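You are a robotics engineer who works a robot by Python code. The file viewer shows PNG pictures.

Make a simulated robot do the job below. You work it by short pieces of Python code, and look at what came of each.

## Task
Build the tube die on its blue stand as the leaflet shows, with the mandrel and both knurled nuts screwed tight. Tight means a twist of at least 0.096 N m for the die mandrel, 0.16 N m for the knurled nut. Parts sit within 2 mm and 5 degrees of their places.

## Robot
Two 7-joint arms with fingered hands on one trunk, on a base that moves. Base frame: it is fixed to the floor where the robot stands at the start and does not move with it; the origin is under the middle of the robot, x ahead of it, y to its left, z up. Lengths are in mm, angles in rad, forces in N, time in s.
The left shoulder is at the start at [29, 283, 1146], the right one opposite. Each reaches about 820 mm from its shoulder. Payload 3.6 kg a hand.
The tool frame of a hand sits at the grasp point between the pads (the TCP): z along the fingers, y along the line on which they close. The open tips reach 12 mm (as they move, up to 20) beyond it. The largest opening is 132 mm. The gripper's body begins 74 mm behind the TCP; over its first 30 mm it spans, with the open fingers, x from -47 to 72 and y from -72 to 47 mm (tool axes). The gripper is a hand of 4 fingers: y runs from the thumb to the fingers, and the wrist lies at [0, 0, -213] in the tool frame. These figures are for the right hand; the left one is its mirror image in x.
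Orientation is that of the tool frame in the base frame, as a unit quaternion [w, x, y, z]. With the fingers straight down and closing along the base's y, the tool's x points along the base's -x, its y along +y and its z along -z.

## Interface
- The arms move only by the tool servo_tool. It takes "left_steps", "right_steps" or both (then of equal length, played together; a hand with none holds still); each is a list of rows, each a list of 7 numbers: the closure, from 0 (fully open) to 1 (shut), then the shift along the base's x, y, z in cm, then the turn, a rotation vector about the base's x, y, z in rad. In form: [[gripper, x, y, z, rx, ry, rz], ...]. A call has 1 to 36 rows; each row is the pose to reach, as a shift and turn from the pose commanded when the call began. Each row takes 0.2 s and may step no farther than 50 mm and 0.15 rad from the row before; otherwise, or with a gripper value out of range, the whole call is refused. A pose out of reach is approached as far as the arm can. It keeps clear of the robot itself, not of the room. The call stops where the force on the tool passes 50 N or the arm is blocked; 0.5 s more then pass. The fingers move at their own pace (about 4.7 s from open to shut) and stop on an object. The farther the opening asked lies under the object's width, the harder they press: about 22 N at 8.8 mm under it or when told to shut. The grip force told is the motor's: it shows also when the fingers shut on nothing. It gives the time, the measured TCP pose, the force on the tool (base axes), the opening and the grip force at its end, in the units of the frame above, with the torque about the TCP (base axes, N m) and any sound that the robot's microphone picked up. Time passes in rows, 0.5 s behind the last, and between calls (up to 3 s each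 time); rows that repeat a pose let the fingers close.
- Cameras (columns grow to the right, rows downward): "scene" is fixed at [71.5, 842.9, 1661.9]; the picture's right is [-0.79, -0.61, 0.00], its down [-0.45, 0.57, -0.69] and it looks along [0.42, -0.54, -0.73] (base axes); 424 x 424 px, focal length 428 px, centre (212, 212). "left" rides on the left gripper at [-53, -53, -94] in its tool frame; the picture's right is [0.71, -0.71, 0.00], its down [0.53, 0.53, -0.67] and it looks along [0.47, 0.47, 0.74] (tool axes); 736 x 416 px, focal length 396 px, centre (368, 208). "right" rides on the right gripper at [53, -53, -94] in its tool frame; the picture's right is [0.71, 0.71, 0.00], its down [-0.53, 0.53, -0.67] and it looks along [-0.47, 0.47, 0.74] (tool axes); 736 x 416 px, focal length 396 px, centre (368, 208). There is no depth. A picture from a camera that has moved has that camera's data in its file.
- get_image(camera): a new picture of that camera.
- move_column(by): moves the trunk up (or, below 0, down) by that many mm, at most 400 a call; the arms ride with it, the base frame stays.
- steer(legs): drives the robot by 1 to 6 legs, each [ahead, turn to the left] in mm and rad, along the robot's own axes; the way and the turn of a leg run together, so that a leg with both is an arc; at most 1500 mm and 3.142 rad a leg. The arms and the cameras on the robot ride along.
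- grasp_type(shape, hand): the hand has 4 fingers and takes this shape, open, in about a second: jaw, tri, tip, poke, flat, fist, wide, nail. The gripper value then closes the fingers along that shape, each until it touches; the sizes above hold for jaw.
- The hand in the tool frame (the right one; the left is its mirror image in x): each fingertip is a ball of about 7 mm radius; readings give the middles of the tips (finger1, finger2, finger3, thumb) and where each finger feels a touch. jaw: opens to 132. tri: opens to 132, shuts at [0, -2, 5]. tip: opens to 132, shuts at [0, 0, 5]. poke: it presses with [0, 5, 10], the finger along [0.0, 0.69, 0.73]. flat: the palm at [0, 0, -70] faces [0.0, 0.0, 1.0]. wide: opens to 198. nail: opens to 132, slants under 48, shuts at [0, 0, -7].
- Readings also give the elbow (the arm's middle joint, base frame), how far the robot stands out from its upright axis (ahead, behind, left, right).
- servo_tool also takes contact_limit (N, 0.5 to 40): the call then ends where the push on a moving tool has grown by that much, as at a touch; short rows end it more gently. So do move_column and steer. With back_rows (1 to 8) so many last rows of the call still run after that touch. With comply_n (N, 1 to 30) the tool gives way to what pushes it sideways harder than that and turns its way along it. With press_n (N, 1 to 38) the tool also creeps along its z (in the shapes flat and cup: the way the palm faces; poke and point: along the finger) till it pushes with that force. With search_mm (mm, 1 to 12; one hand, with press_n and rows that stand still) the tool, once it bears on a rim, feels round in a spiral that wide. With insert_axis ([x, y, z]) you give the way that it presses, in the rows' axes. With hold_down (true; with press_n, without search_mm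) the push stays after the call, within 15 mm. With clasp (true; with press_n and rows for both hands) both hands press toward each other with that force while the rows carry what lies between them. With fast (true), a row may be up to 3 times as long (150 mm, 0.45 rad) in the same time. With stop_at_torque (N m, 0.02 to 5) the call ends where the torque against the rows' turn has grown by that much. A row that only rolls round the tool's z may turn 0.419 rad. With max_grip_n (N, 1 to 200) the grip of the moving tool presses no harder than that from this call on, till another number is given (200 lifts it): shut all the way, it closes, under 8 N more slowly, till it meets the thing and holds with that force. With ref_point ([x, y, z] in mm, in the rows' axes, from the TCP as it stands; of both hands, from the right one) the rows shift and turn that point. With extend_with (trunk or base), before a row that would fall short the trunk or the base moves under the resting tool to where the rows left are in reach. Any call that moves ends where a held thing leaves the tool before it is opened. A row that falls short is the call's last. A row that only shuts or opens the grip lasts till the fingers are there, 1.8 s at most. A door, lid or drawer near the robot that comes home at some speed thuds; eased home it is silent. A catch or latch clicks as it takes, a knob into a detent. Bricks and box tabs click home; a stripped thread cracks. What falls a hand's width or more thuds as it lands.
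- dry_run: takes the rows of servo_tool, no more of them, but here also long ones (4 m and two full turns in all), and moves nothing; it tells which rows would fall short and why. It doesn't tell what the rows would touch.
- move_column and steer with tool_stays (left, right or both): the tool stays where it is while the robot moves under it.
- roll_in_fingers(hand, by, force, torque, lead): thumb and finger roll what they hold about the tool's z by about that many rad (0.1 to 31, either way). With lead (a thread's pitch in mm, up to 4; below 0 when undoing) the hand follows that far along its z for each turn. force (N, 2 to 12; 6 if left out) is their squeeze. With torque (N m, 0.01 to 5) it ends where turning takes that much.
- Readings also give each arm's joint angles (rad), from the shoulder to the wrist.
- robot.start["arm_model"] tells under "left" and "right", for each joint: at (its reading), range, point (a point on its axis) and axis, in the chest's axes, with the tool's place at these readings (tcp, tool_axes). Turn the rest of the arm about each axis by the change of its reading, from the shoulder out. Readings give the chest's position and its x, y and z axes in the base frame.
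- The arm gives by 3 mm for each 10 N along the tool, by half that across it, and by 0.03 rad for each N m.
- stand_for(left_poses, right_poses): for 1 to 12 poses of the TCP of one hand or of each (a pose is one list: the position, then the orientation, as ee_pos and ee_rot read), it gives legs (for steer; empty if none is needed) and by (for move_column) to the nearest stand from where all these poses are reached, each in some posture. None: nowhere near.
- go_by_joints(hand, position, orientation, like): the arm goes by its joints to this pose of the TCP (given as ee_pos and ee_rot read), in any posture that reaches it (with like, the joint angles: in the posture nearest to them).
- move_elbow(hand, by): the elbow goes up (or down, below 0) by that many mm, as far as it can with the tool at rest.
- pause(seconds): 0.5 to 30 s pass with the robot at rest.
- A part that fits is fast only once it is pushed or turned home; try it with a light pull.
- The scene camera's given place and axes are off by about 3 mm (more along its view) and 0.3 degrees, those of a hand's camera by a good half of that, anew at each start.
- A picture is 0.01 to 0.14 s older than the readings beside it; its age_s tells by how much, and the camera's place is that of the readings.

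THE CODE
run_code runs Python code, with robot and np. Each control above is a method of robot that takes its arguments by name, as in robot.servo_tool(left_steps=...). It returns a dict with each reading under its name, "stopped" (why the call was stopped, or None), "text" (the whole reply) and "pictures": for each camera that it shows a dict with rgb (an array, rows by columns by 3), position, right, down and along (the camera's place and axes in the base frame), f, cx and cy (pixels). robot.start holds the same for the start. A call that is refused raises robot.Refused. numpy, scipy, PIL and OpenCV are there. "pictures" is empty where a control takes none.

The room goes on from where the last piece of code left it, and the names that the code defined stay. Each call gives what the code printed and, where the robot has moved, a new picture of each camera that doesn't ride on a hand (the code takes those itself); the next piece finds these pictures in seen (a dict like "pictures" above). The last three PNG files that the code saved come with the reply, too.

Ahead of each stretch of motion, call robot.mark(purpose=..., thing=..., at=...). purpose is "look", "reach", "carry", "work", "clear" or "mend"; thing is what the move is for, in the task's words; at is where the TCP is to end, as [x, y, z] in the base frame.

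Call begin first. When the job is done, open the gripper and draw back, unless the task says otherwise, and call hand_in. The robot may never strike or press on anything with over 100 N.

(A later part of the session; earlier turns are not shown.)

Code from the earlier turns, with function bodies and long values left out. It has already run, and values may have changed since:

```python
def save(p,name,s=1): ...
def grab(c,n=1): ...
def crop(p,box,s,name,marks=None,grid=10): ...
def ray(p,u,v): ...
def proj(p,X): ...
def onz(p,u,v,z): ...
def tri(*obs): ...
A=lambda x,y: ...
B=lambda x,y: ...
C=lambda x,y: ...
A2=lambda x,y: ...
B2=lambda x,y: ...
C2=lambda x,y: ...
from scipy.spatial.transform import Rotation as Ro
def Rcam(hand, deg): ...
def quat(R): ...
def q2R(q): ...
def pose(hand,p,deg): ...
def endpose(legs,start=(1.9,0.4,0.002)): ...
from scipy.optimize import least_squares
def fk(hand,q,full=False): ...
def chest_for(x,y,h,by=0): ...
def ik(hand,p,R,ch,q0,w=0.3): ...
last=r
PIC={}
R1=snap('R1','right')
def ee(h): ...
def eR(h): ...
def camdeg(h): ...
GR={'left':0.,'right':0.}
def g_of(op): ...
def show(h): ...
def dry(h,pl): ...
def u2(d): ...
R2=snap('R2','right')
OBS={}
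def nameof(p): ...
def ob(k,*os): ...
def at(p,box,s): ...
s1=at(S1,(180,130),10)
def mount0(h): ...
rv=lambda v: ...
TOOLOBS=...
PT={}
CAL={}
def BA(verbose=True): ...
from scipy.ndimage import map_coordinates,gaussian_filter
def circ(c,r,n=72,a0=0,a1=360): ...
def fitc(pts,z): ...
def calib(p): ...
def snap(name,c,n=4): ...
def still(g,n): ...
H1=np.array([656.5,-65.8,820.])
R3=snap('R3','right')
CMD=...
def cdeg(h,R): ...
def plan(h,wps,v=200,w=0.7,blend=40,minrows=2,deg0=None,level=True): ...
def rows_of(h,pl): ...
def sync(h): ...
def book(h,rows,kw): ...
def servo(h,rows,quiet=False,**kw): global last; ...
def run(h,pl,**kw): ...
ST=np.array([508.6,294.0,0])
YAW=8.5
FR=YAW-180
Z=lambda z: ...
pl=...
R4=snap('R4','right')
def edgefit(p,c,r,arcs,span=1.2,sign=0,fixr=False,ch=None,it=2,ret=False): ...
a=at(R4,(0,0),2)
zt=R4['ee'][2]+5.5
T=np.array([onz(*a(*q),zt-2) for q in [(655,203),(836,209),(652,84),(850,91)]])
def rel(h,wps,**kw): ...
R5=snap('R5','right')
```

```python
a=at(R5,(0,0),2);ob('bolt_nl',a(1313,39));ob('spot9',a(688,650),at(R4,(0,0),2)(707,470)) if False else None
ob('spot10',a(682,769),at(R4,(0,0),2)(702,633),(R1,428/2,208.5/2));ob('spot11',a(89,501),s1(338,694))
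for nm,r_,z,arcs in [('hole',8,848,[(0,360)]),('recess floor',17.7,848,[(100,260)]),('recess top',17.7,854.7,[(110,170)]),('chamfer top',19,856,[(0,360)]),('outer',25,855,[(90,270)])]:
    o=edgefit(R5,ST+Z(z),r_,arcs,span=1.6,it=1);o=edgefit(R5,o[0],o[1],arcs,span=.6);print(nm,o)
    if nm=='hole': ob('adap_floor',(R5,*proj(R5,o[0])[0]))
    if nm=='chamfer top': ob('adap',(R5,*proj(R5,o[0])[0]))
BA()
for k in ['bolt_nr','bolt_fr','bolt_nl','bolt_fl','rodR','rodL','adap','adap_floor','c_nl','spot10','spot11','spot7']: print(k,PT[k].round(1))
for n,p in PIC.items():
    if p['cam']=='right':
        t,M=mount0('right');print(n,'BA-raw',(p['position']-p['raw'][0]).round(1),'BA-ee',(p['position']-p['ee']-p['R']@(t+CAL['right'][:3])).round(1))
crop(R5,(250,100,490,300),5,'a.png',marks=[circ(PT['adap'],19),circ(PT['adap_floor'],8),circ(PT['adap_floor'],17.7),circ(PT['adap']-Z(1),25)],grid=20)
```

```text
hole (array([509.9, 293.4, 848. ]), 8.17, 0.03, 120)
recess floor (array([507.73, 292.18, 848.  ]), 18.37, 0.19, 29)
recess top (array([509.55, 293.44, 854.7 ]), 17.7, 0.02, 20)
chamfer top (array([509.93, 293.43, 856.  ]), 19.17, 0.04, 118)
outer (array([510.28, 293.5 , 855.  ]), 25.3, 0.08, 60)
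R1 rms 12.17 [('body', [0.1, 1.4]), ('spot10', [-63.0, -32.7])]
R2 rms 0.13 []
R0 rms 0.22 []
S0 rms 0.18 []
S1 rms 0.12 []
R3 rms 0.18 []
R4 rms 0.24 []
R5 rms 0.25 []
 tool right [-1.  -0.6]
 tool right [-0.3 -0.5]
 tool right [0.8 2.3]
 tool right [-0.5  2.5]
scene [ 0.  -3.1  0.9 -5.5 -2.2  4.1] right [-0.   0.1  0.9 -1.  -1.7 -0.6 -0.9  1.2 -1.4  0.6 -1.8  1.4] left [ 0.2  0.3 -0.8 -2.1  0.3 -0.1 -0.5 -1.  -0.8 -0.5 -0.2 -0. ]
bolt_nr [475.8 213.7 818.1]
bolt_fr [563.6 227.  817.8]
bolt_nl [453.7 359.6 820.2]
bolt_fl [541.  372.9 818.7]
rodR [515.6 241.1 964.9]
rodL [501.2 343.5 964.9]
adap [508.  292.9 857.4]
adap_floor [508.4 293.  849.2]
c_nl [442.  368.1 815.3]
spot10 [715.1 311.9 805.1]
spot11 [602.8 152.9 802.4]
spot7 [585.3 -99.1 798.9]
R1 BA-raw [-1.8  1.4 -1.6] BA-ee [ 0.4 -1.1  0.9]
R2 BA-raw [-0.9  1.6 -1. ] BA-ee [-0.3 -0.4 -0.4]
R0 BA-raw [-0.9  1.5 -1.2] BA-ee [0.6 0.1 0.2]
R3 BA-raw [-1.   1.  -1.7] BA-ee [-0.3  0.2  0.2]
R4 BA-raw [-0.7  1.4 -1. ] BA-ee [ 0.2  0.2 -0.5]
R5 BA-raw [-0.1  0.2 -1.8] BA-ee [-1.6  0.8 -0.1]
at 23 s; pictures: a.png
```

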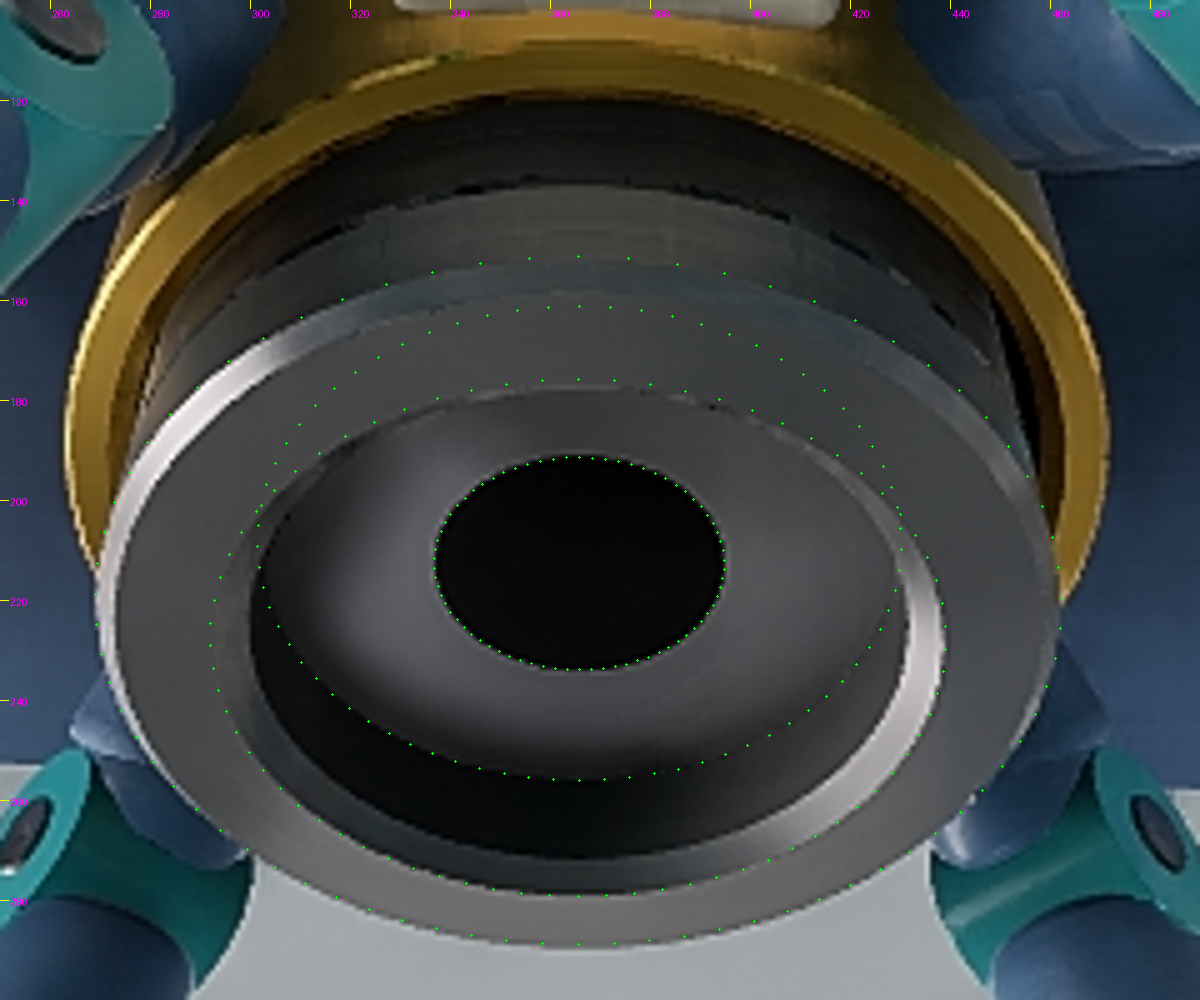

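```python
OBS['spot10'].pop('R1');PT.pop('spot10');BA(False)
def sync(h):
    p=robot.get_image(camera=h)['pictures'][h];x=CAL[h];t,M=mount0(h)
    Rb=rv(x[9:12]/1000)@np.stack([p['right'],p['down'],p['along']],1)@(rv(x[3:6]/1000)@M).T
    R=Ro.from_matrix([Rb,eR(h)]).mean().as_matrix()
    CMD[h]=[(ee(h)+p['position']+x[6:9]-R@(t+x[:3]))/2,R]
sync('right');print(CMD['right'][0])
for k in ['screen','mandrel','ridge3','ridge4','w3','breaker','body','nut1','nut2','bush','adap','rodL','rodR','sp_h1','sp_h2']: print(k,PT[k].round(1))
SP=(PT['sp_h1']+PT['sp_h2'])/2;print(SP)
p=CMD['right'][0]
for hv in [(40,5,70),(20,0,50),(0,0,45)]:
    dry('right',plan('right',[(p+Z(175),None,None),((560,170,1000),-130,None),(SP+hv,-81.7,None),(SP,None,None)]))
dry('right',plan('right',[(p+Z(175),None,None),((560,170,1000),-130,None),(SP+(40,5,70),-81.7,None)]))
```

```text
[509.041 293.577 836.656]
screen [369.5 550.3 821.2]
mandrel [380.  481.  873.4]
ridge3 [395.3 563.1 818.3]
ridge4 [340.9 554.3 819.2]
w3 [397.9 594.5 809.3]
breaker [542.6 650.9 817.2]
body [625.5 562.3 848.7]
nut1 [345.2 367.7 816.9]
nut2 [633.5 711.2 817.8]
bush [407.4 223.3 832.9]
adap [507.9 292.8 857.3]
rodL [501.4 344.4 964.7]
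rodR [515.7 241.5 964.8]
sp_h1 [440.6  19.  824. ]
sp_h2 [543.9  34.  824. ]
[492.251  26.498 823.992]
19 rows: every row is in reach
18 rows: every row is in reach
18 rows: every row is in reach
17 rows: every row is in reach
at 23 s; pictures: scene
```

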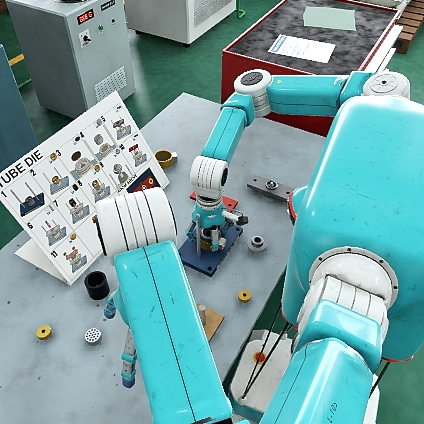

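```python
p=CMD['right'][0].copy();W=np.array([525,55,950.])
pl=plan('right',[(p+Z(180),None,None),((535,170,1005),-135,None),(W,-81.7,None)],blend=30)
if dry('right',pl):
    robot.mark(purpose='clear',thing='band heater',at=W.tolist())
    servo('right',still(g_of(72),1),quiet=True)
    print(last['right_opening'],last['right_ft_force'])
    run('right',plan('right',[(p+Z(180),None,None),((535,170,1005),-135,g_of(90)),(W,-81.7,g_of(100))],blend=30))
    R6=snap('R6','right');save(R6,'a.png',2)
SC=np.array([369.5,551,820.])
dry('left',plan('left',[(SC+Z(90),-36.5,0),(SC+Z(5),-36.5,0),(SC+Z(80),-36.5,0),((470,380,1010),0,0),((508,293,1010),8.5,0),((508,293,865),None,0)]))
dry('left',plan('left',[(SC+Z(90),-36.5,0),(SC+Z(5),-36.5,0),(SC+Z(80),-36.5,0),((470,380,1010),0,0),((508,293,1010),8.5,0),((508,293,865),None,0),((508,293,1010),8.5,0),((543,651,900),8.5,0),((543,651,815),8.5,0)]))
```

```text
18 rows: every row is in reach
71.4 [0.6, -0.5, 0.3]
right t 28.1 stop None | pos [524.0, 55.1, 948.6] cam -81.5 zaxis [-0.004 -0.    -1.   ] F [-0.4, -0.1, -0.6] T [-0.01, -0.02, 0.01] open 96.8 gf 0.0
   tips [[56.2, -0.2, 4.9], [0.3, 56.9, 4.8], [-56.1, 0.6, 5.7], [0.6, -56.0, 5.4]] q [1.114, 1.283, -0.972, 2.433, 1.595, -1.593, -0.853] chest z 1144.3
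   > right joints allow a turn about the tool's z of: [3.84, -2.094]
   cmd [524.6  55.  949.4]
  raw-ee offset [ 0.3 -1.3  1.5] [ 2.  -2.1  0.1]
23 rows: every row is in reach
36 rows: every row is in reach
at 28 s; pictures: scene, a.png
```

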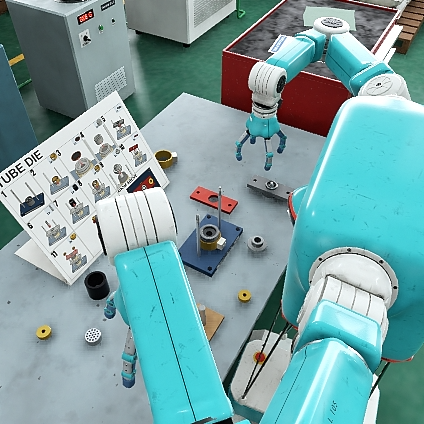

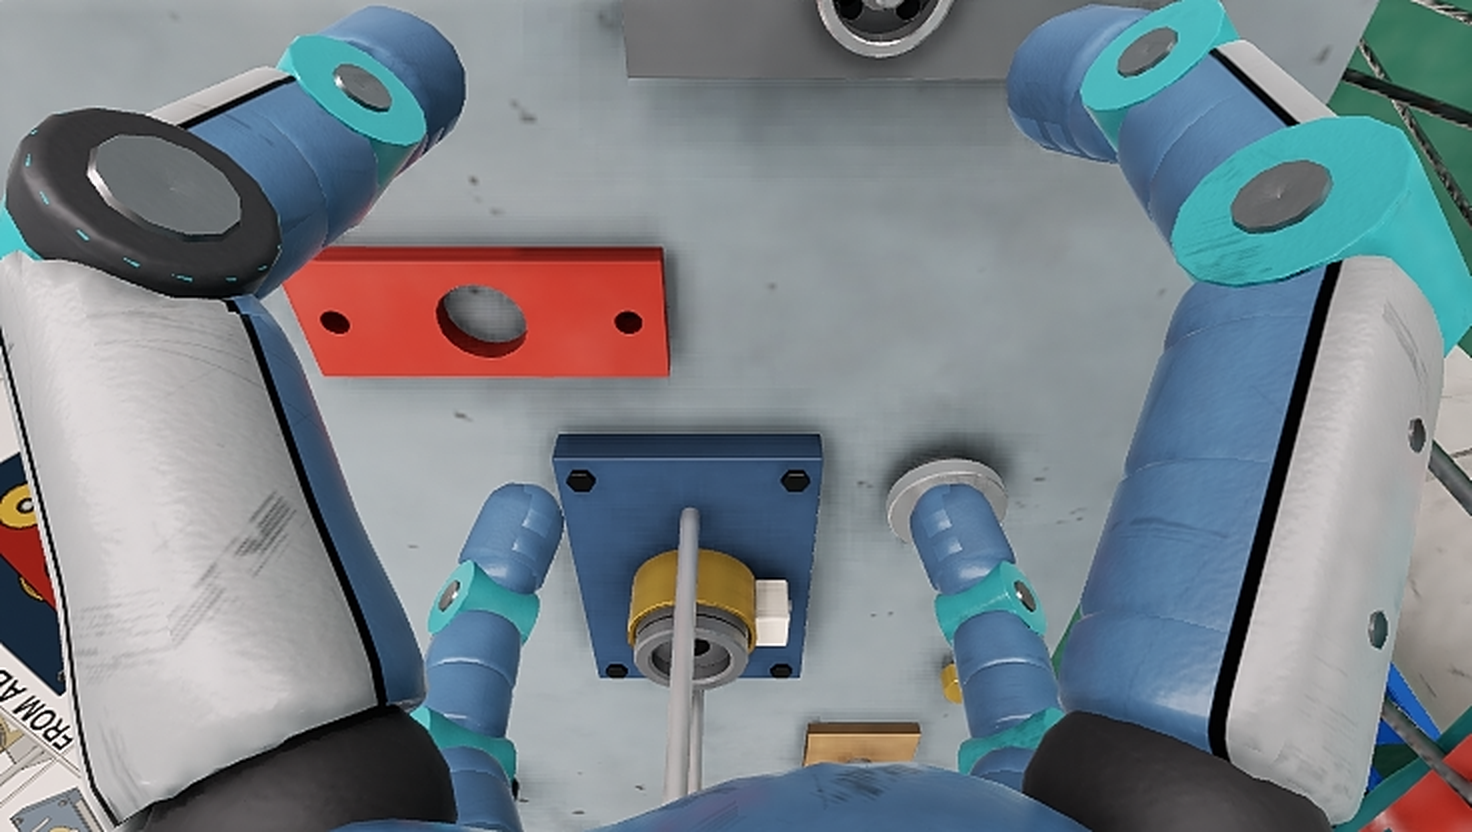

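```python
a=at(R6,(0,0),2)
ob('bolt_fr',a(580.5,482.5));ob('bolt_nr',a(795.5,482.5));ob('bolt_fl',a(616,672.5));ob('bolt_nl',a(781,672.5));ob('red_h1',a(628.5,322));ob('red_h2',a(335,322));ob('red_c1',a(664,264));ob('red_c2',a(669.5,377));ob('red_c3',a(324,376));ob('sp_c3',a(628,78));ob('c_nr',a(824,458));ob('w1',a(921,733));ob('w2',a(808,733))
BA()
for k in ['screen','mandrel','ridge3','ridge4','w1','w2','w3','adap','spot1','spot3','spot6','spot7']: print(k,PT[k].round(1))
def shape(h,s):
    global last
    last=robot.grasp_type(shape=s,hand=h);GR[h]=0.;show(h)
SC=PT['screen'].copy()
robot.mark(purpose='reach',thing='screen',at=(SC+Z(5)).tolist())
shape('left','tip')
pl=plan('left',[(SC+[0,8,130],-36.5,g_of(80)),(SC+Z(62),-36.5,g_of(60))])
if dry('left',pl): run('left',pl)
L2=snap('L2','left');save(L2,'a.png',2)
```

```text
R1 rms 0.25 [('body', [-0.1, 1.2])]
R2 rms 0.13 []
R0 rms 0.21 []
S0 rms 0.20 []
S1 rms 0.14 []
R3 rms 0.19 []
R4 rms 0.14 []
R5 rms 0.15 []
R6 rms 0.16 []
 tool right [-0.9 -0.7]
 tool right [ 0.  -0.5]
 tool right [0.8 1.8]
 tool right [0.2 2.1]
scene [-0.  -0.9  2.  -6.5 -1.2  3.9] right [-0.1  0.1  1.  -1.2 -2.3 -0.6 -0.8  1.3 -1.7  1.  -1.5  1.1] left [ 0.2  0.3 -0.8 -2.1  0.3 -0.1 -0.5 -1.  -0.8 -0.5 -0.2 -0. ]
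screen [369.3 550.  820.8]
mandrel [379.8 480.7 873.2]
ridge3 [395.1 562.9 818. ]
ridge4 [340.7 554.  818.9]
w1 [351.4 436.  808.3]
w2 [420.  446.6 808. ]
w3 [397.7 594.2 809. ]
adap [507.7 292.7 857.2]
spot1 [599.8 590.8 801.7]
spot3 [409.7 327.2 800.9]
spot6 [479.3 -19.9 800. ]
spot7 [585.1 -99.  798.8]
left t 29.0 stop None | pos [307.0, 666.2, 1134.1] cam -29.7 zaxis [ 0.    -0.002 -1.   ] F [0.0, 0.0, 0.8] T [0.0, -0.01, -0.01] open 131.7 gf 0.0
   tips [[-93.4, 0.1, -6.5], [0.2, 72.9, 4.6], [92.6, 0.1, -6.5], [0.2, -72.9, 5.0]] q [0.14, 1.878, 0.504, 2.21, -0.939, 1.833, -0.74] chest z 1144.3
10 rows: left hand would fall short: row 10 (row 10: joint 1, 2 at its end (1 is at the shoulder); short by 6.0 mm and 0.0 rad; another posture of the arm reaches the last pose; with extend_with the robot looks for a place from which the rows are in reach)
  raw-ee offset [ 0.1  0.9 -0.7] [0.8 1.1 0.8]
at 29 s; pictures: scene, a.png
```

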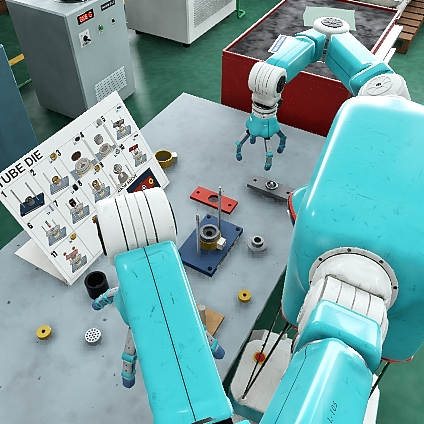

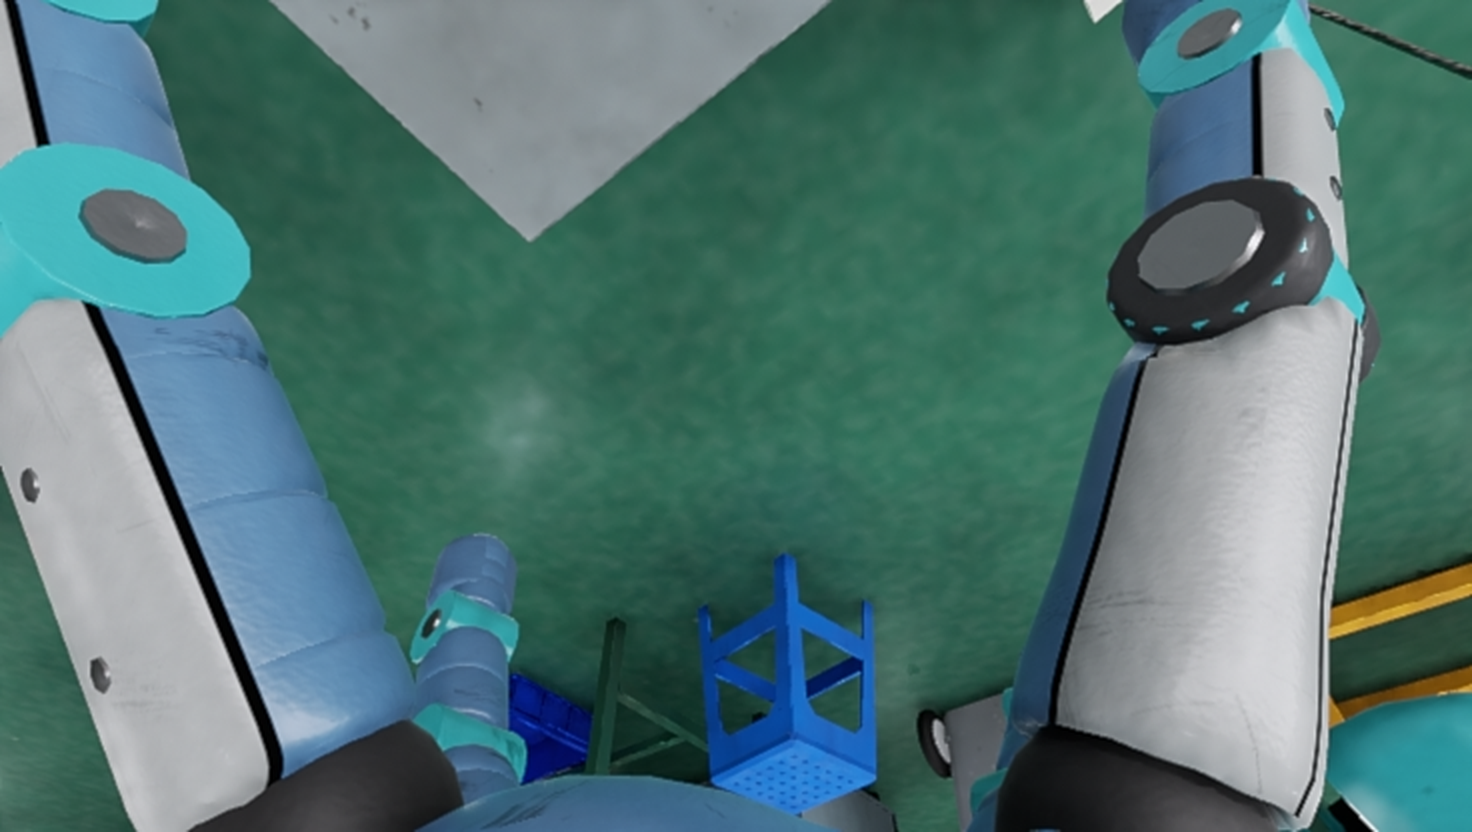

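```python
def chest(): return np.array(last['chest position']),np.array(last['chest axes']).T
q0=np.array(last['left_joint angles'])
for P_ in [(400,580,950),(410,580,960),(385,575,935)]:
    q,e,m,el=ik('left',P_,Rcam('left',-36.5),chest(),[1.0,1.0,-1.2,2.2,-1.8,1.4,0]);print(P_,q.round(2),e,m,el)
    c,Rc=chest()
    for t in np.linspace(0,1,6):
        P2,R2_=fk('left',q0+(q-q0)*t);print('   ',(Rc@P2+c).round(),(Rc@R2_)[:,2].round(2))
```

```text
(400, 580, 950) [ 1.51  1.43 -1.48  2.38 -1.49  1.32 -0.44] 0.001828900536719953 0.1347167667702749 [ 220.243  796.385 1231.111]
    [ 306.  666. 1134.] [ 0. -0. -1.]
    [ 333.  667. 1092.] [ 0.03 -0.06 -1.  ]
    [ 361.  651. 1051.] [ 0.04 -0.1  -0.99]
    [ 385.  624. 1012.] [ 0.03 -0.11 -0.99]
    [398. 596. 979.] [ 0.02 -0.08 -1.  ]
    [400. 580. 950.] [ 0. -0. -1.]
(410, 580, 960) [ 1.56  1.41 -1.49  2.34 -1.45  1.33 -0.46] 0.0015522528374850506 0.17138732847762173 [ 225.293  793.065 1238.28 ]
    [ 306.  666. 1134.] [ 0. -0. -1.]
    [ 334.  666. 1094.] [ 0.03 -0.07 -1.  ]
    [ 364.  649. 1055.] [ 0.04 -0.12 -0.99]
    [ 390.  622. 1019.] [ 0.03 -0.13 -0.99]
    [405. 594. 987.] [ 0.01 -0.09 -1.  ]
    [410. 580. 960.] [ 0. -0. -1.]
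(385, 575, 935) [ 1.44  1.43 -1.45  2.44 -1.55  1.32 -0.39] 0.0023329174249325153 0.07771288973227186 [ 217.284  799.65  1219.945]
    [ 306.  666. 1134.] [ 0. -0. -1.]
    [ 331.  667. 1088.] [ 0.03 -0.05 -1.  ]
    [ 357.  652. 1043.] [ 0.03 -0.08 -1.  ]
    [ 378.  624. 1002.] [ 0.03 -0.09 -1.  ]
    [388. 595. 966.] [ 0.01 -0.06 -1.  ]
    [385. 575. 935.] [ 0. -0. -1.]
at 29 s; pictures: none, as the robot has not moved
```

```python
def goj(h,P_,deg,like):
    global last
    last=robot.go_by_joints(hand=h,position=[float(x) for x in P_],orientation=quat(Rcam(h,deg)),like=[float(x) for x in like]);CMD[h]=[np.array(P_,float),Rcam(h,deg)];show(h)
goj('left',(400,575,945),-36.5,[1.45,1.38,-1.42,2.38,-1.52,1.35,-0.42])
L3=snap('L3','left');save(L3,'b.png',2)
pl=plan('left',[(SC+Z(62),-36.5,g_of(60))],v=80)
if dry('left',pl): run('left',pl)
L4=snap('L4','left');save(L4,'a.png',2)
```

```text
left t 33.2 stop None | pos [401.0, 574.9, 944.1] cam -36.4 zaxis [ 0.002 -0.004 -1.   ] F [-0.4, -0.7, 0.1] T [-0.02, 0.02, -0.02] open 131.7 gf 0.0
   tips [[-95.7, -0.6, -9.2], [0.2, 72.9, 4.6], [96.2, -0.1, -9.2], [0.2, -72.9, 5.0]] q [1.422, 1.408, -1.381, 2.384, -1.513, 1.358, -0.417] chest z 1144.5
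  raw-ee offset [-0.1  1.2  1.1] [2.4 0.7 0.2]
7 rows: every row is in reach
left t 35.1 stop None | pos [369.1, 548.7, 883.4] cam -36.4 zaxis [ 0.    -0.004 -1.   ] F [0.2, -0.6, 1.0] T [0.02, 0.01, 0.03] open 64.5 gf 3.2
   tips [[-95.2, -0.1, -8.0], [0.1, 38.4, 6.6], [95.5, -0.1, -10.3], [-0.4, -39.0, 5.2]] q [1.281, 1.318, -1.459, 2.487, -1.766, 1.302, -0.225] chest z 1144.5
   > left joints allow a turn about the tool's z of: [2.793, -3.142]
   cmd [369.3 550.  882.8]
  raw-ee offset [-0.8  2.1  0.7] [0.8 0.6 0.5]
at 35 s; pictures: scene, b.png, a.png
```

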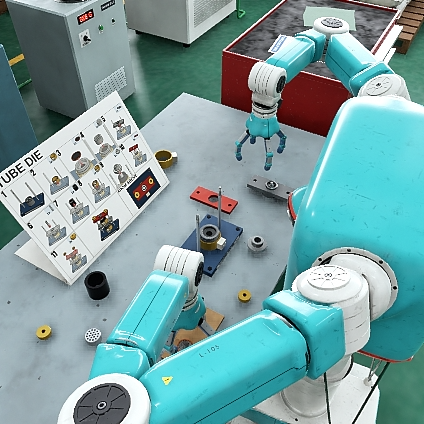

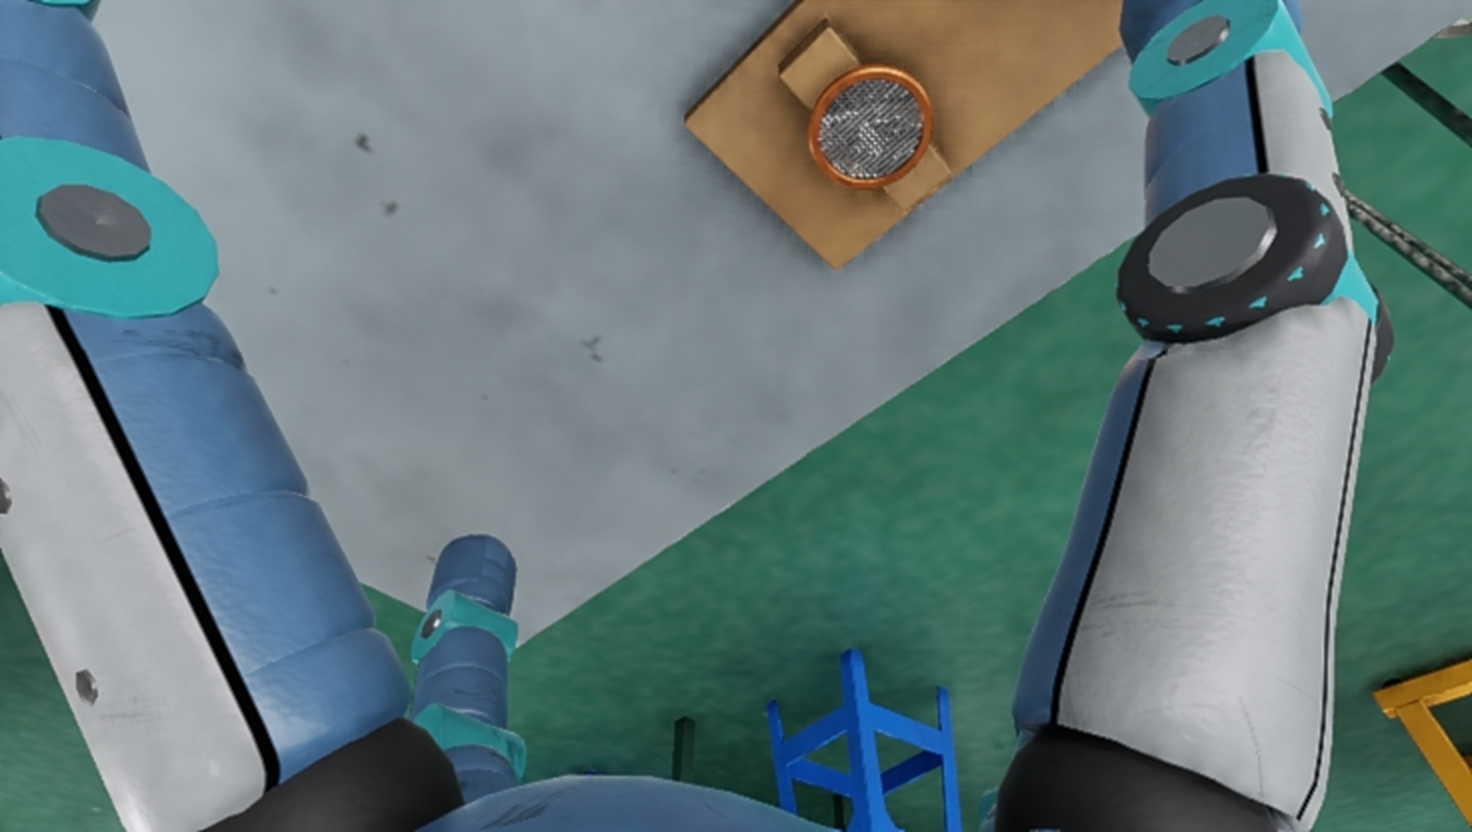

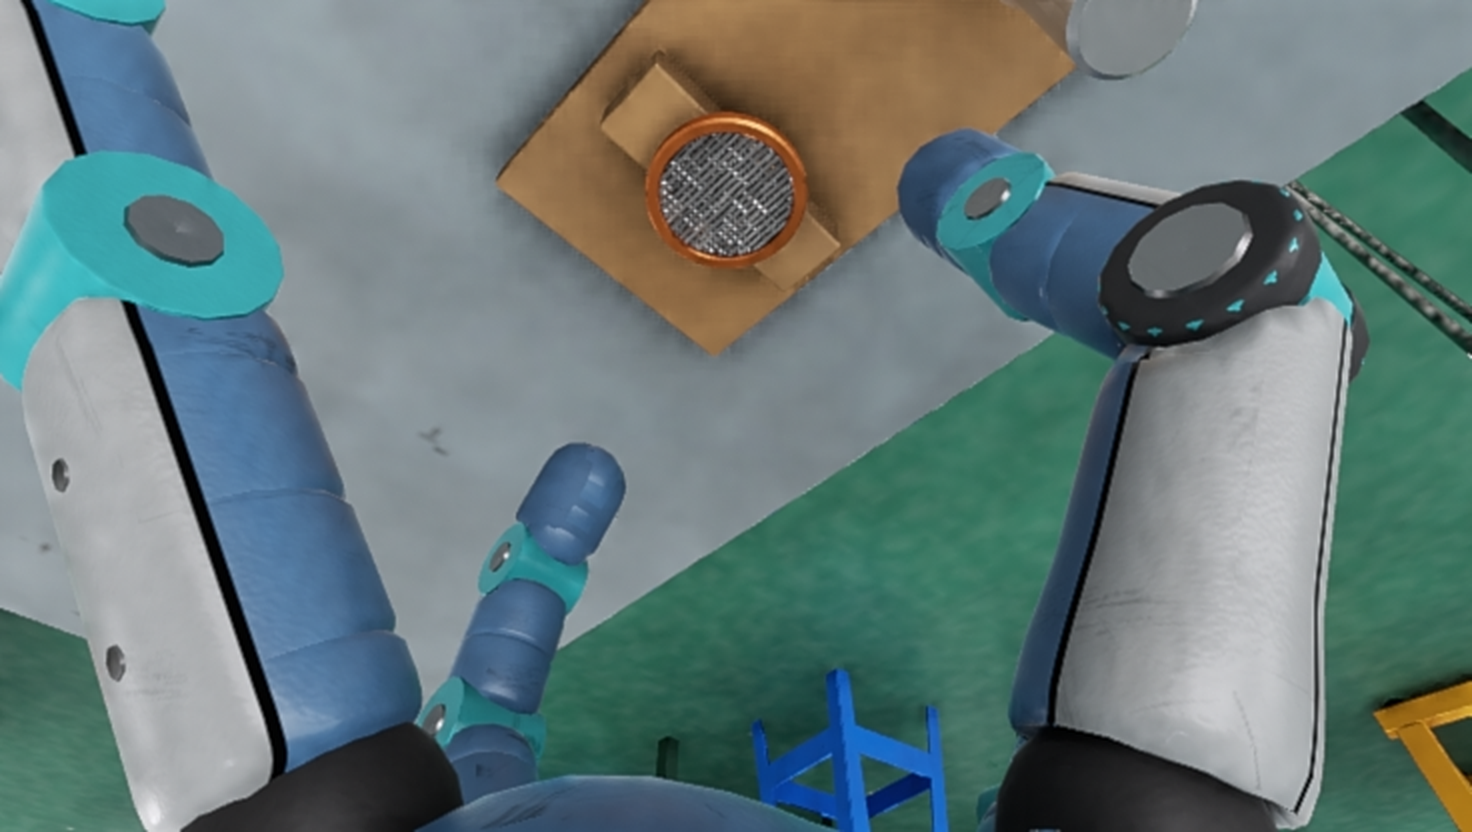

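```python
def toolray(c,u,v):
    t,M=mount0(c);x=CAL[c];return t+x[:3],rv(x[3:6]/1000)@M@np.array([(u-368)/396.4,(v-208)/396.4,1])
def toolplane(c,u,v,ax,val):
    o,d=toolray(c,u,v);return o+d*(val-o[ax])/d[ax]
for (ur,vr),(ul,vl),ax,val in [((1387,430),(120,459),1,0),((1361,620),(147,640),1,0),((1245,203),(250,243),1,-9),((236,203),(1212,244),0,10),((1045,614),(431,622),1,-8)]:
    X=toolplane('right',ur/2,vr/2,ax,val);print(X)
    if ur!=1045: TOOLOBS.append(('left',X*[-1,1,1],(ul/2,vl/2),1.5))
X=toolplane('right',998/2,562/2,0,0);print(X);TOOLOBS.append(('left',X*[-1,1,1],(478/2,572/2),1.5))
X=toolplane('right',472/2,562/2,1,0);print(X);TOOLOBS.append(('left',X*[-1,1,1],(993/2,573/2),1.5))
a=at(L3,(0,0),2);ob('w3',a(684,123));ob('w4',a(837,269));ob('ridge3',a(779,76));ob('ridge4',a(905,211));ob('ridge1',a(827,25));ob('ridge2',a(952,173));ob('spot12',a(597,356));ob('mesh_',a(0,0)) if False else None
a=at(L4,(0,0),2);ob('w3',a(496,182));ob('w4',a(714,357));ob('ridge3',a(599,128));ob('ridge4',a(784,291));ob('ridge1',a(659,63));ob('ridge2',a(840,243));ob('spot12',a(439,450))
a=at(R1,(410,0),8);ob('ridge1',a(468,888));ob('ridge2',a(800,683))
ob('spot13',(L3,363/2,143/2),A2(567,719));ob('spot14',(L3,390/2,208/2))
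for p in (L3,L4):
    o=edgefit(p,SC,17,[(0,360)],span=3,ch=(1,-1,0),sign=-1,it=1);o=edgefit(p,o[0],o[1],[(0,360)],span=1,ch=(1,-1,0),sign=-1);print(o);ob('screen',(p,*proj(p,o[0])[0]))
print(tri(*[(PIC[n],*uv) for n,uv in OBS['spot13'].items()]))
OBS.pop('spot13')
BA()
for k in ['screen','mandrel','ridge1','ridge2','ridge3','ridge4','w1','w2','w3','w4','adap','spot12','spot3']: print(k,PT[k].round(1))
crop(L4,(280,20,440,160),7,'a.png',marks=[circ(PT['screen'],17)])
```

```text
[ 57.74   0.   -56.57]
[ 50.557   0.    -67.056]
[ 59.649  -9.    -41.423]
[ 10.    -59.115 -42.207]
[ 36.1  -8.  -63.6]
[ 0.    73.453  4.469]
[-74.359   0.      4.831]
(array([367.66, 552.84, 820.85]), 17.3, 0.1, 120)
(array([367.03, 552.8 , 820.85]), 17.37, 0.11, 120)
(array([448.3, 679.9, 804.4]), [0.5, 0.5])
R1 rms 0.30 [('body', [-0.1, 1.3])]
R2 rms 0.12 []
R0 rms 0.21 []
S0 rms 0.19 []
S1 rms 0.16 []
R3 rms 0.19 []
R4 rms 0.16 []
R5 rms 0.16 []
R6 rms 0.16 []
L3 rms 0.34 []
L4 rms 0.42 []
 tool right [-1.1 -0.1]
 tool right [ 0.4 -0. ]
 tool right [0.  1.9]
 tool right [0.9 2. ]
 tool left [-0.4  0.2]
 tool left [-0.2  0.6]
 tool left [ 0.8 -1.4]
 tool left [-0.4 -0.2]
 tool left [-0.4 -1.1]
 tool left [ 0.4 -1.1]
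scene [ 0.5  0.4  2.  -6.7 -1.5  2.6] right [-0.2  0.3  1.4 -1.1 -2.5  0.2 -0.7  1.4 -2.2  0.9 -1.8  0.3] left [-2.4 -2.2  0.3 -0.8  1.5 -2.5  2.6 -3.  -1.1 -1.3  0.9  2.2]
screen [369.9 550.4 820.2]
mandrel [380.4 481.  872.4]
ridge1 [398.9 545.8 816. ]
ridge2 [343.9 537.5 817.1]
ridge3 [396.1 563.3 816.9]
ridge4 [341.4 554.5 817.8]
w1 [351.9 436.3 807.5]
w2 [420.6 446.8 807.3]
w3 [398.7 594.6 807.2]
w4 [329.6 584.4 807.2]
adap [508.2 292.7 856.6]
spot12 [347.7 677.7 801.6]
spot3 [410.2 327.5 800.2]
at 35 s; pictures: a.png
```

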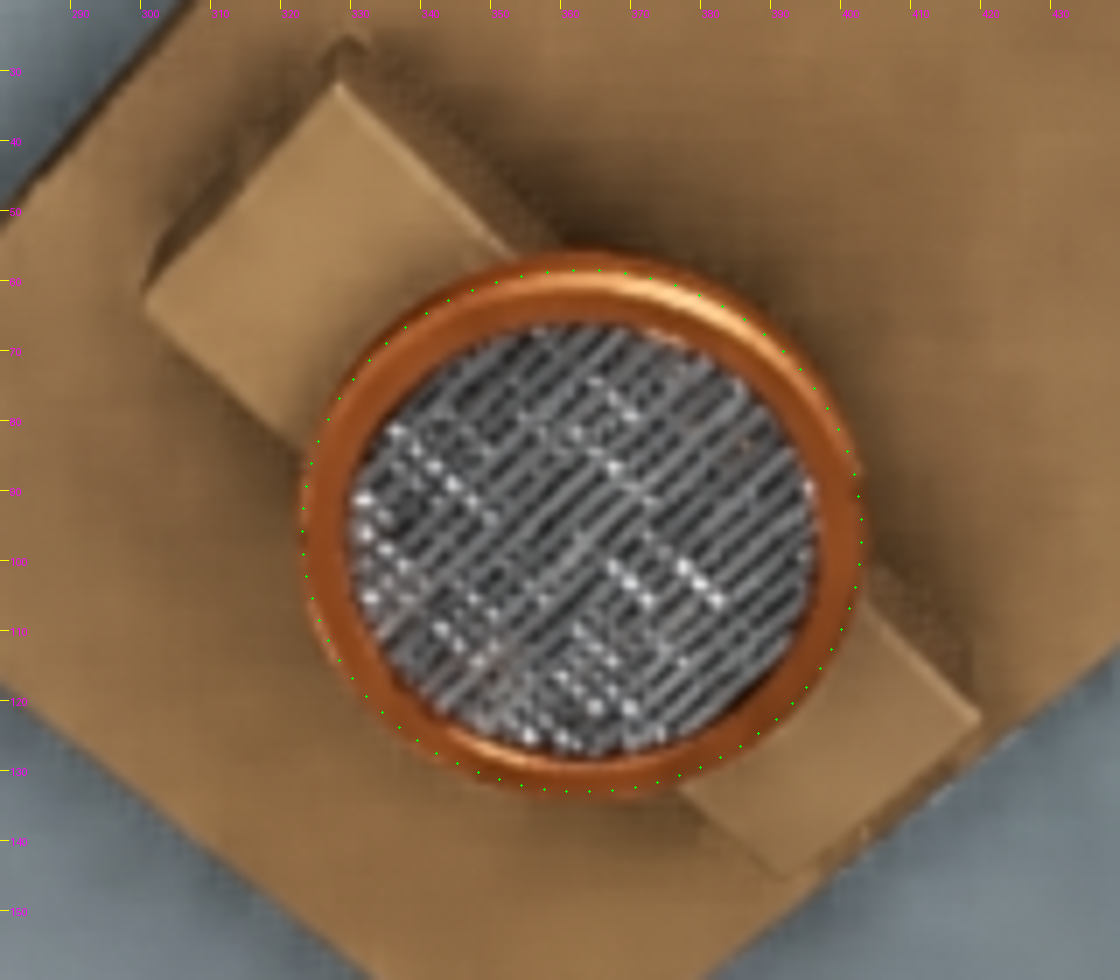

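```python
def tcp_of(p):
    c=p['cam'];t,M=mount0(c);x=CAL[c];R=np.stack([p['right'],p['down'],p['along']],1)@(rv(x[3:6]/1000)@M).T
    return [p['position']-R@(t+x[:3]),R]
print(tcp_of(L4)[0],tcp_of(L4)[1][:,2],CMD['left'][0]);CMD['left']=tcp_of(L4)
SC=np.array([369.9,550.4,825.3])
run('left',plan('left',[(SC+Z(30),-36.5,g_of(50)),(SC,-36.5,g_of(46))],v=80))
L5=snap('L5','left')
o=edgefit(L5,SC-Z(5.5),17.2,[(30,130),(200,300)],span=2,ch=(1,-1,0),sign=-1);print(o,tcp_of(L5)[0])
t,R=tcp_of(L5)
crop(L5,(240,80,500,300),5,'a.png',marks=[circ(o[0],17),t+L5['tips']@R.T,t+R@[0,0,5]],grid=20)
```

```text
[368.811 549.125 883.513] [ 0.001 -0.005 -1.   ] [369.274 550.04  882.845]
left t 36.7 stop None | pos [368.7, 550.8, 824.9] cam -36.4 zaxis [-0.006  0.002 -1.   ] F [-0.2, -0.5, 0.3] T [0.0, -0.01, 0.03] open 45.0 gf 0.0
   tips [[-95.2, -0.1, -8.0], [0.6, 30.1, 5.2], [93.8, -0.3, -7.3], [0.4, -29.6, 5.2]] q [1.15, 1.23, -1.529, 2.405, -1.955, 1.26, -0.211] chest z 1144.5
   > left joints allow a turn about the tool's z of: [3.142, -3.316]
   cmd [369.9 550.4 825.3]
  raw-ee offset [ 0.4 -1.  -0.2] [0.9 0.2 0.3]
(array([368.34, 550.87, 819.8 ]), 17.56, 0.08, 68) [368.885 549.664 824.397]
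at 37 s; pictures: scene, a.png
```

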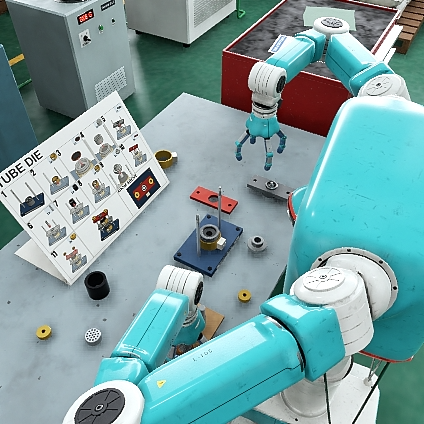

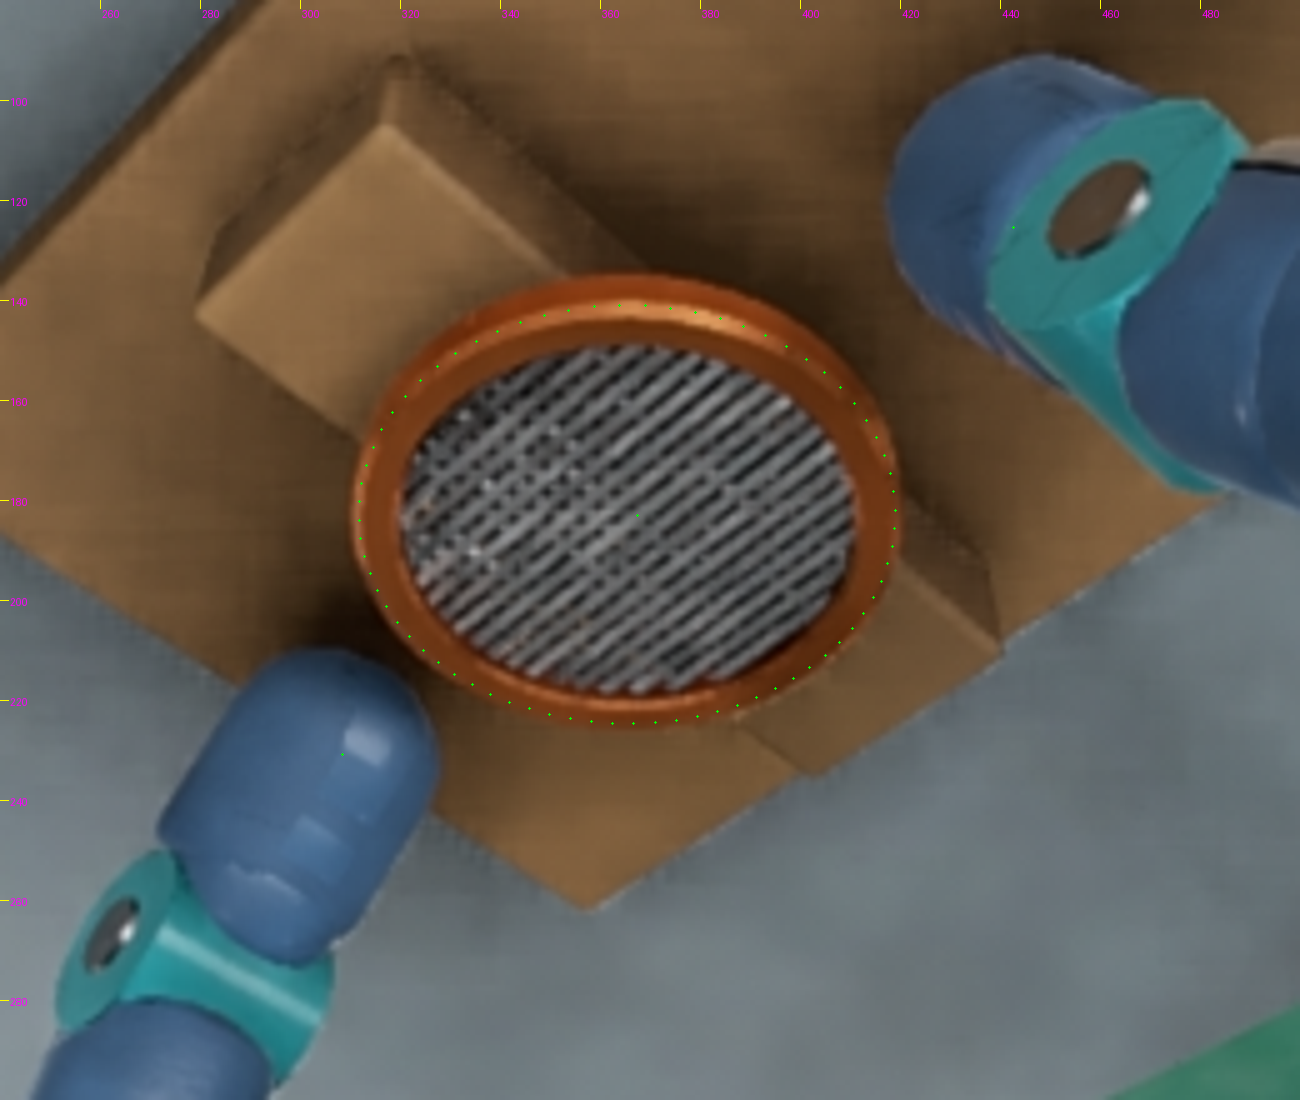

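```python
servo('left',still(g_of(26),2),max_grip_n=4)
L6=snap('L6','left');t,R=tcp_of(L6)
crop(L6,(240,80,500,300),5,'a.png',marks=[t+L6['tips']@R.T,t+R@[0,0,5]],grid=20)
```

```text
left t 38.2 stop None | pos [368.8, 550.9, 825.2] cam -36.4 zaxis [-0.004  0.002 -1.   ] F [0.0, -0.4, 0.3] T [0.0, 0.03, -0.01] open 30.2 gf 4.1
   tips [[-87.8, 0.2, -1.5], [0.6, 22.4, 5.0], [88.7, -0.3, -3.2], [0.2, -21.5, 5.3]] q [1.152, 1.23, -1.529, 2.407, -1.955, 1.26, -0.211] chest z 1144.5
   > left_mean force: [0.05, -0.16, 0.1]
   > left_touch: [-, [-1.2, 18.3, 4.5], -, [-0.5, -15.7, 4.8]]
   > right_mean force: [-0.19, 0.15, 0.04]
   > left joints allow a turn about the tool's z of: [3.142, -3.316]
   cmd [369.9 550.4 825.3]
  raw-ee offset [ 0.5 -1.1 -0.4] [ 0.9  1.5 -0.2]
at 38 s; pictures: scene, a.png
```

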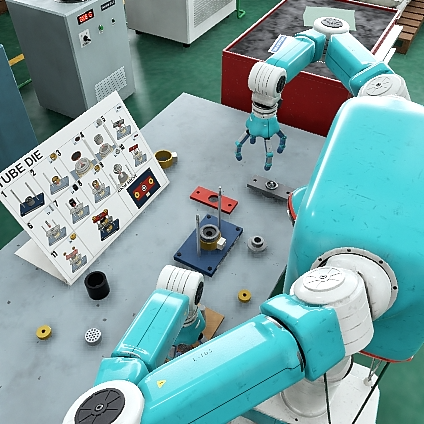

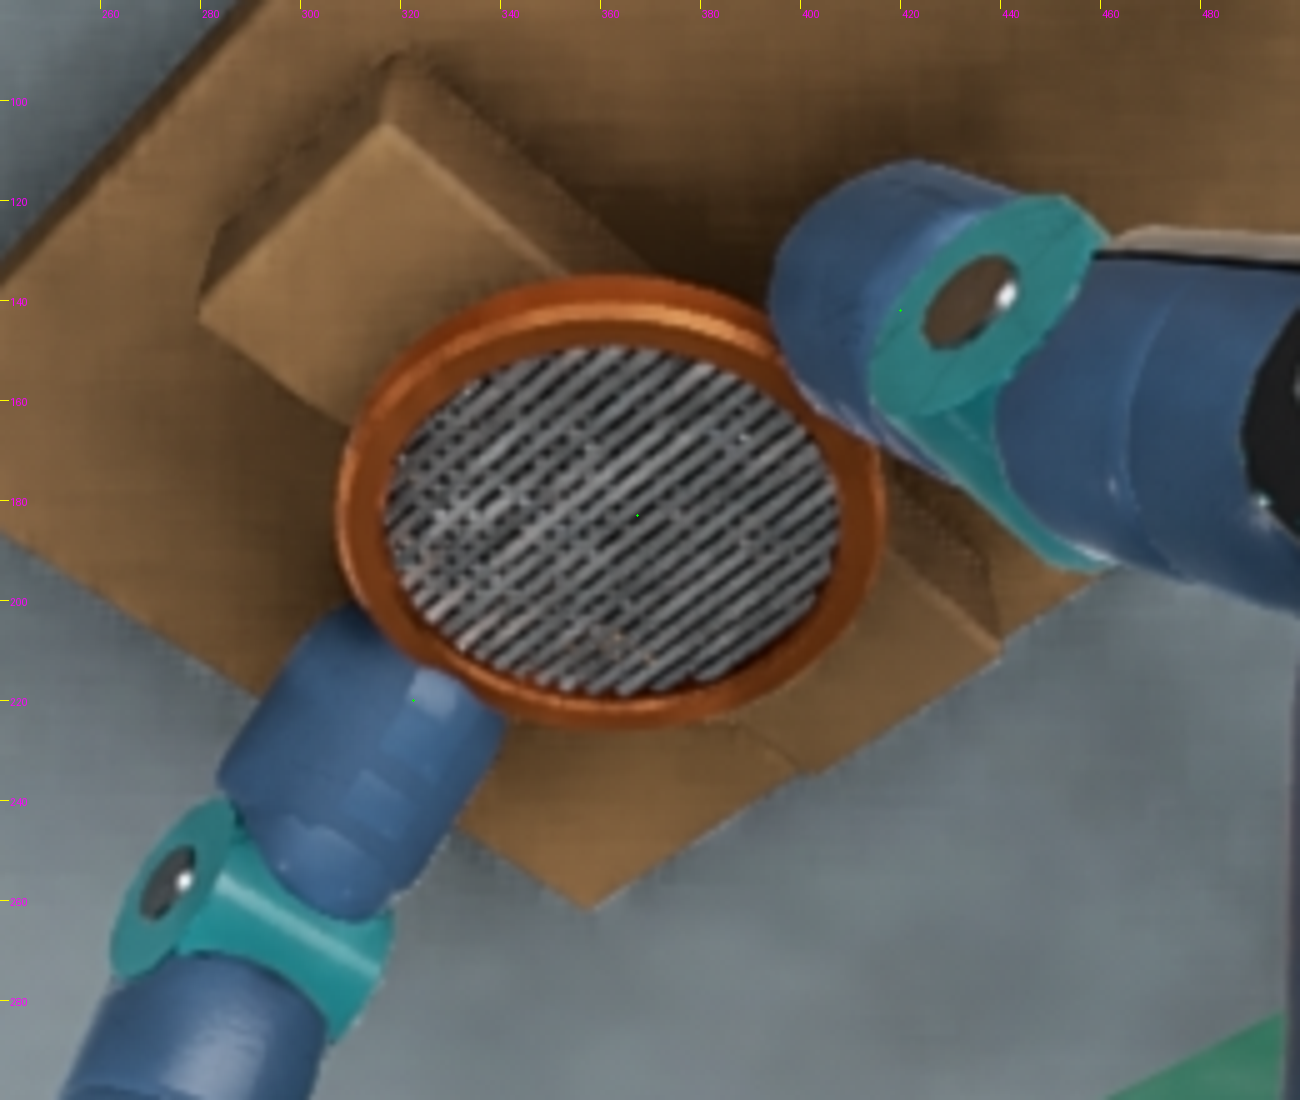

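```python
ST=np.array([508.4,292.9,0])
robot.mark(purpose='carry',thing='screen',at=(ST+Z(870)).tolist())
off=Rcam('left',8.5)@[-1,1.3,0]
pl=plan('left',[(SC+Z(45),None,None),((425,540,940),-30,None),((478,385,1005),8.5,None),(ST-off+Z(1005),8.5,None),(ST-off+Z(925),8.5,None)],blend=[20,40,40,25],v=170)
if dry('left',pl): run('left',pl)
L7=snap('L7','left');save(L7,'a.png',2)
R7=snap('R7','right');crop(R7,(260,200,440,400),5,'b.png')
```

```text
16 rows: every row is in reach
left t 41.9 stop None | pos [509.0, 292.5, 924.6] cam 8.1 zaxis [-0.005  0.002 -1.   ] F [-0.3, 0.0, -0.3] T [-0.01, -0.01, -0.03] open 30.2 gf 4.0
   tips [[-85.2, -0.4, 0.4], [0.6, 22.4, 5.0], [83.9, -0.1, 0.0], [0.2, -21.5, 5.3]] q [1.662, 0.37, -1.429, 1.738, -1.515, 1.408, 0.775] chest z 1144.7
   > left_touch: [-, [-1.1, 17.3, 5.1], -, [-0.8, -15.6, 4.5]]
   > left joints allow a turn about the tool's z of: [3.665, -2.269]
   cmd [508.9 291.8 924.8]
  raw-ee offset [-0.3  0.8  1.1] [0.7 0.7 2.4]
  raw-ee offset [ 0.5 -1.4  1.4] [ 2.9 -0.7  0.3]
at 42 s; pictures: scene, a.png, b.png
```

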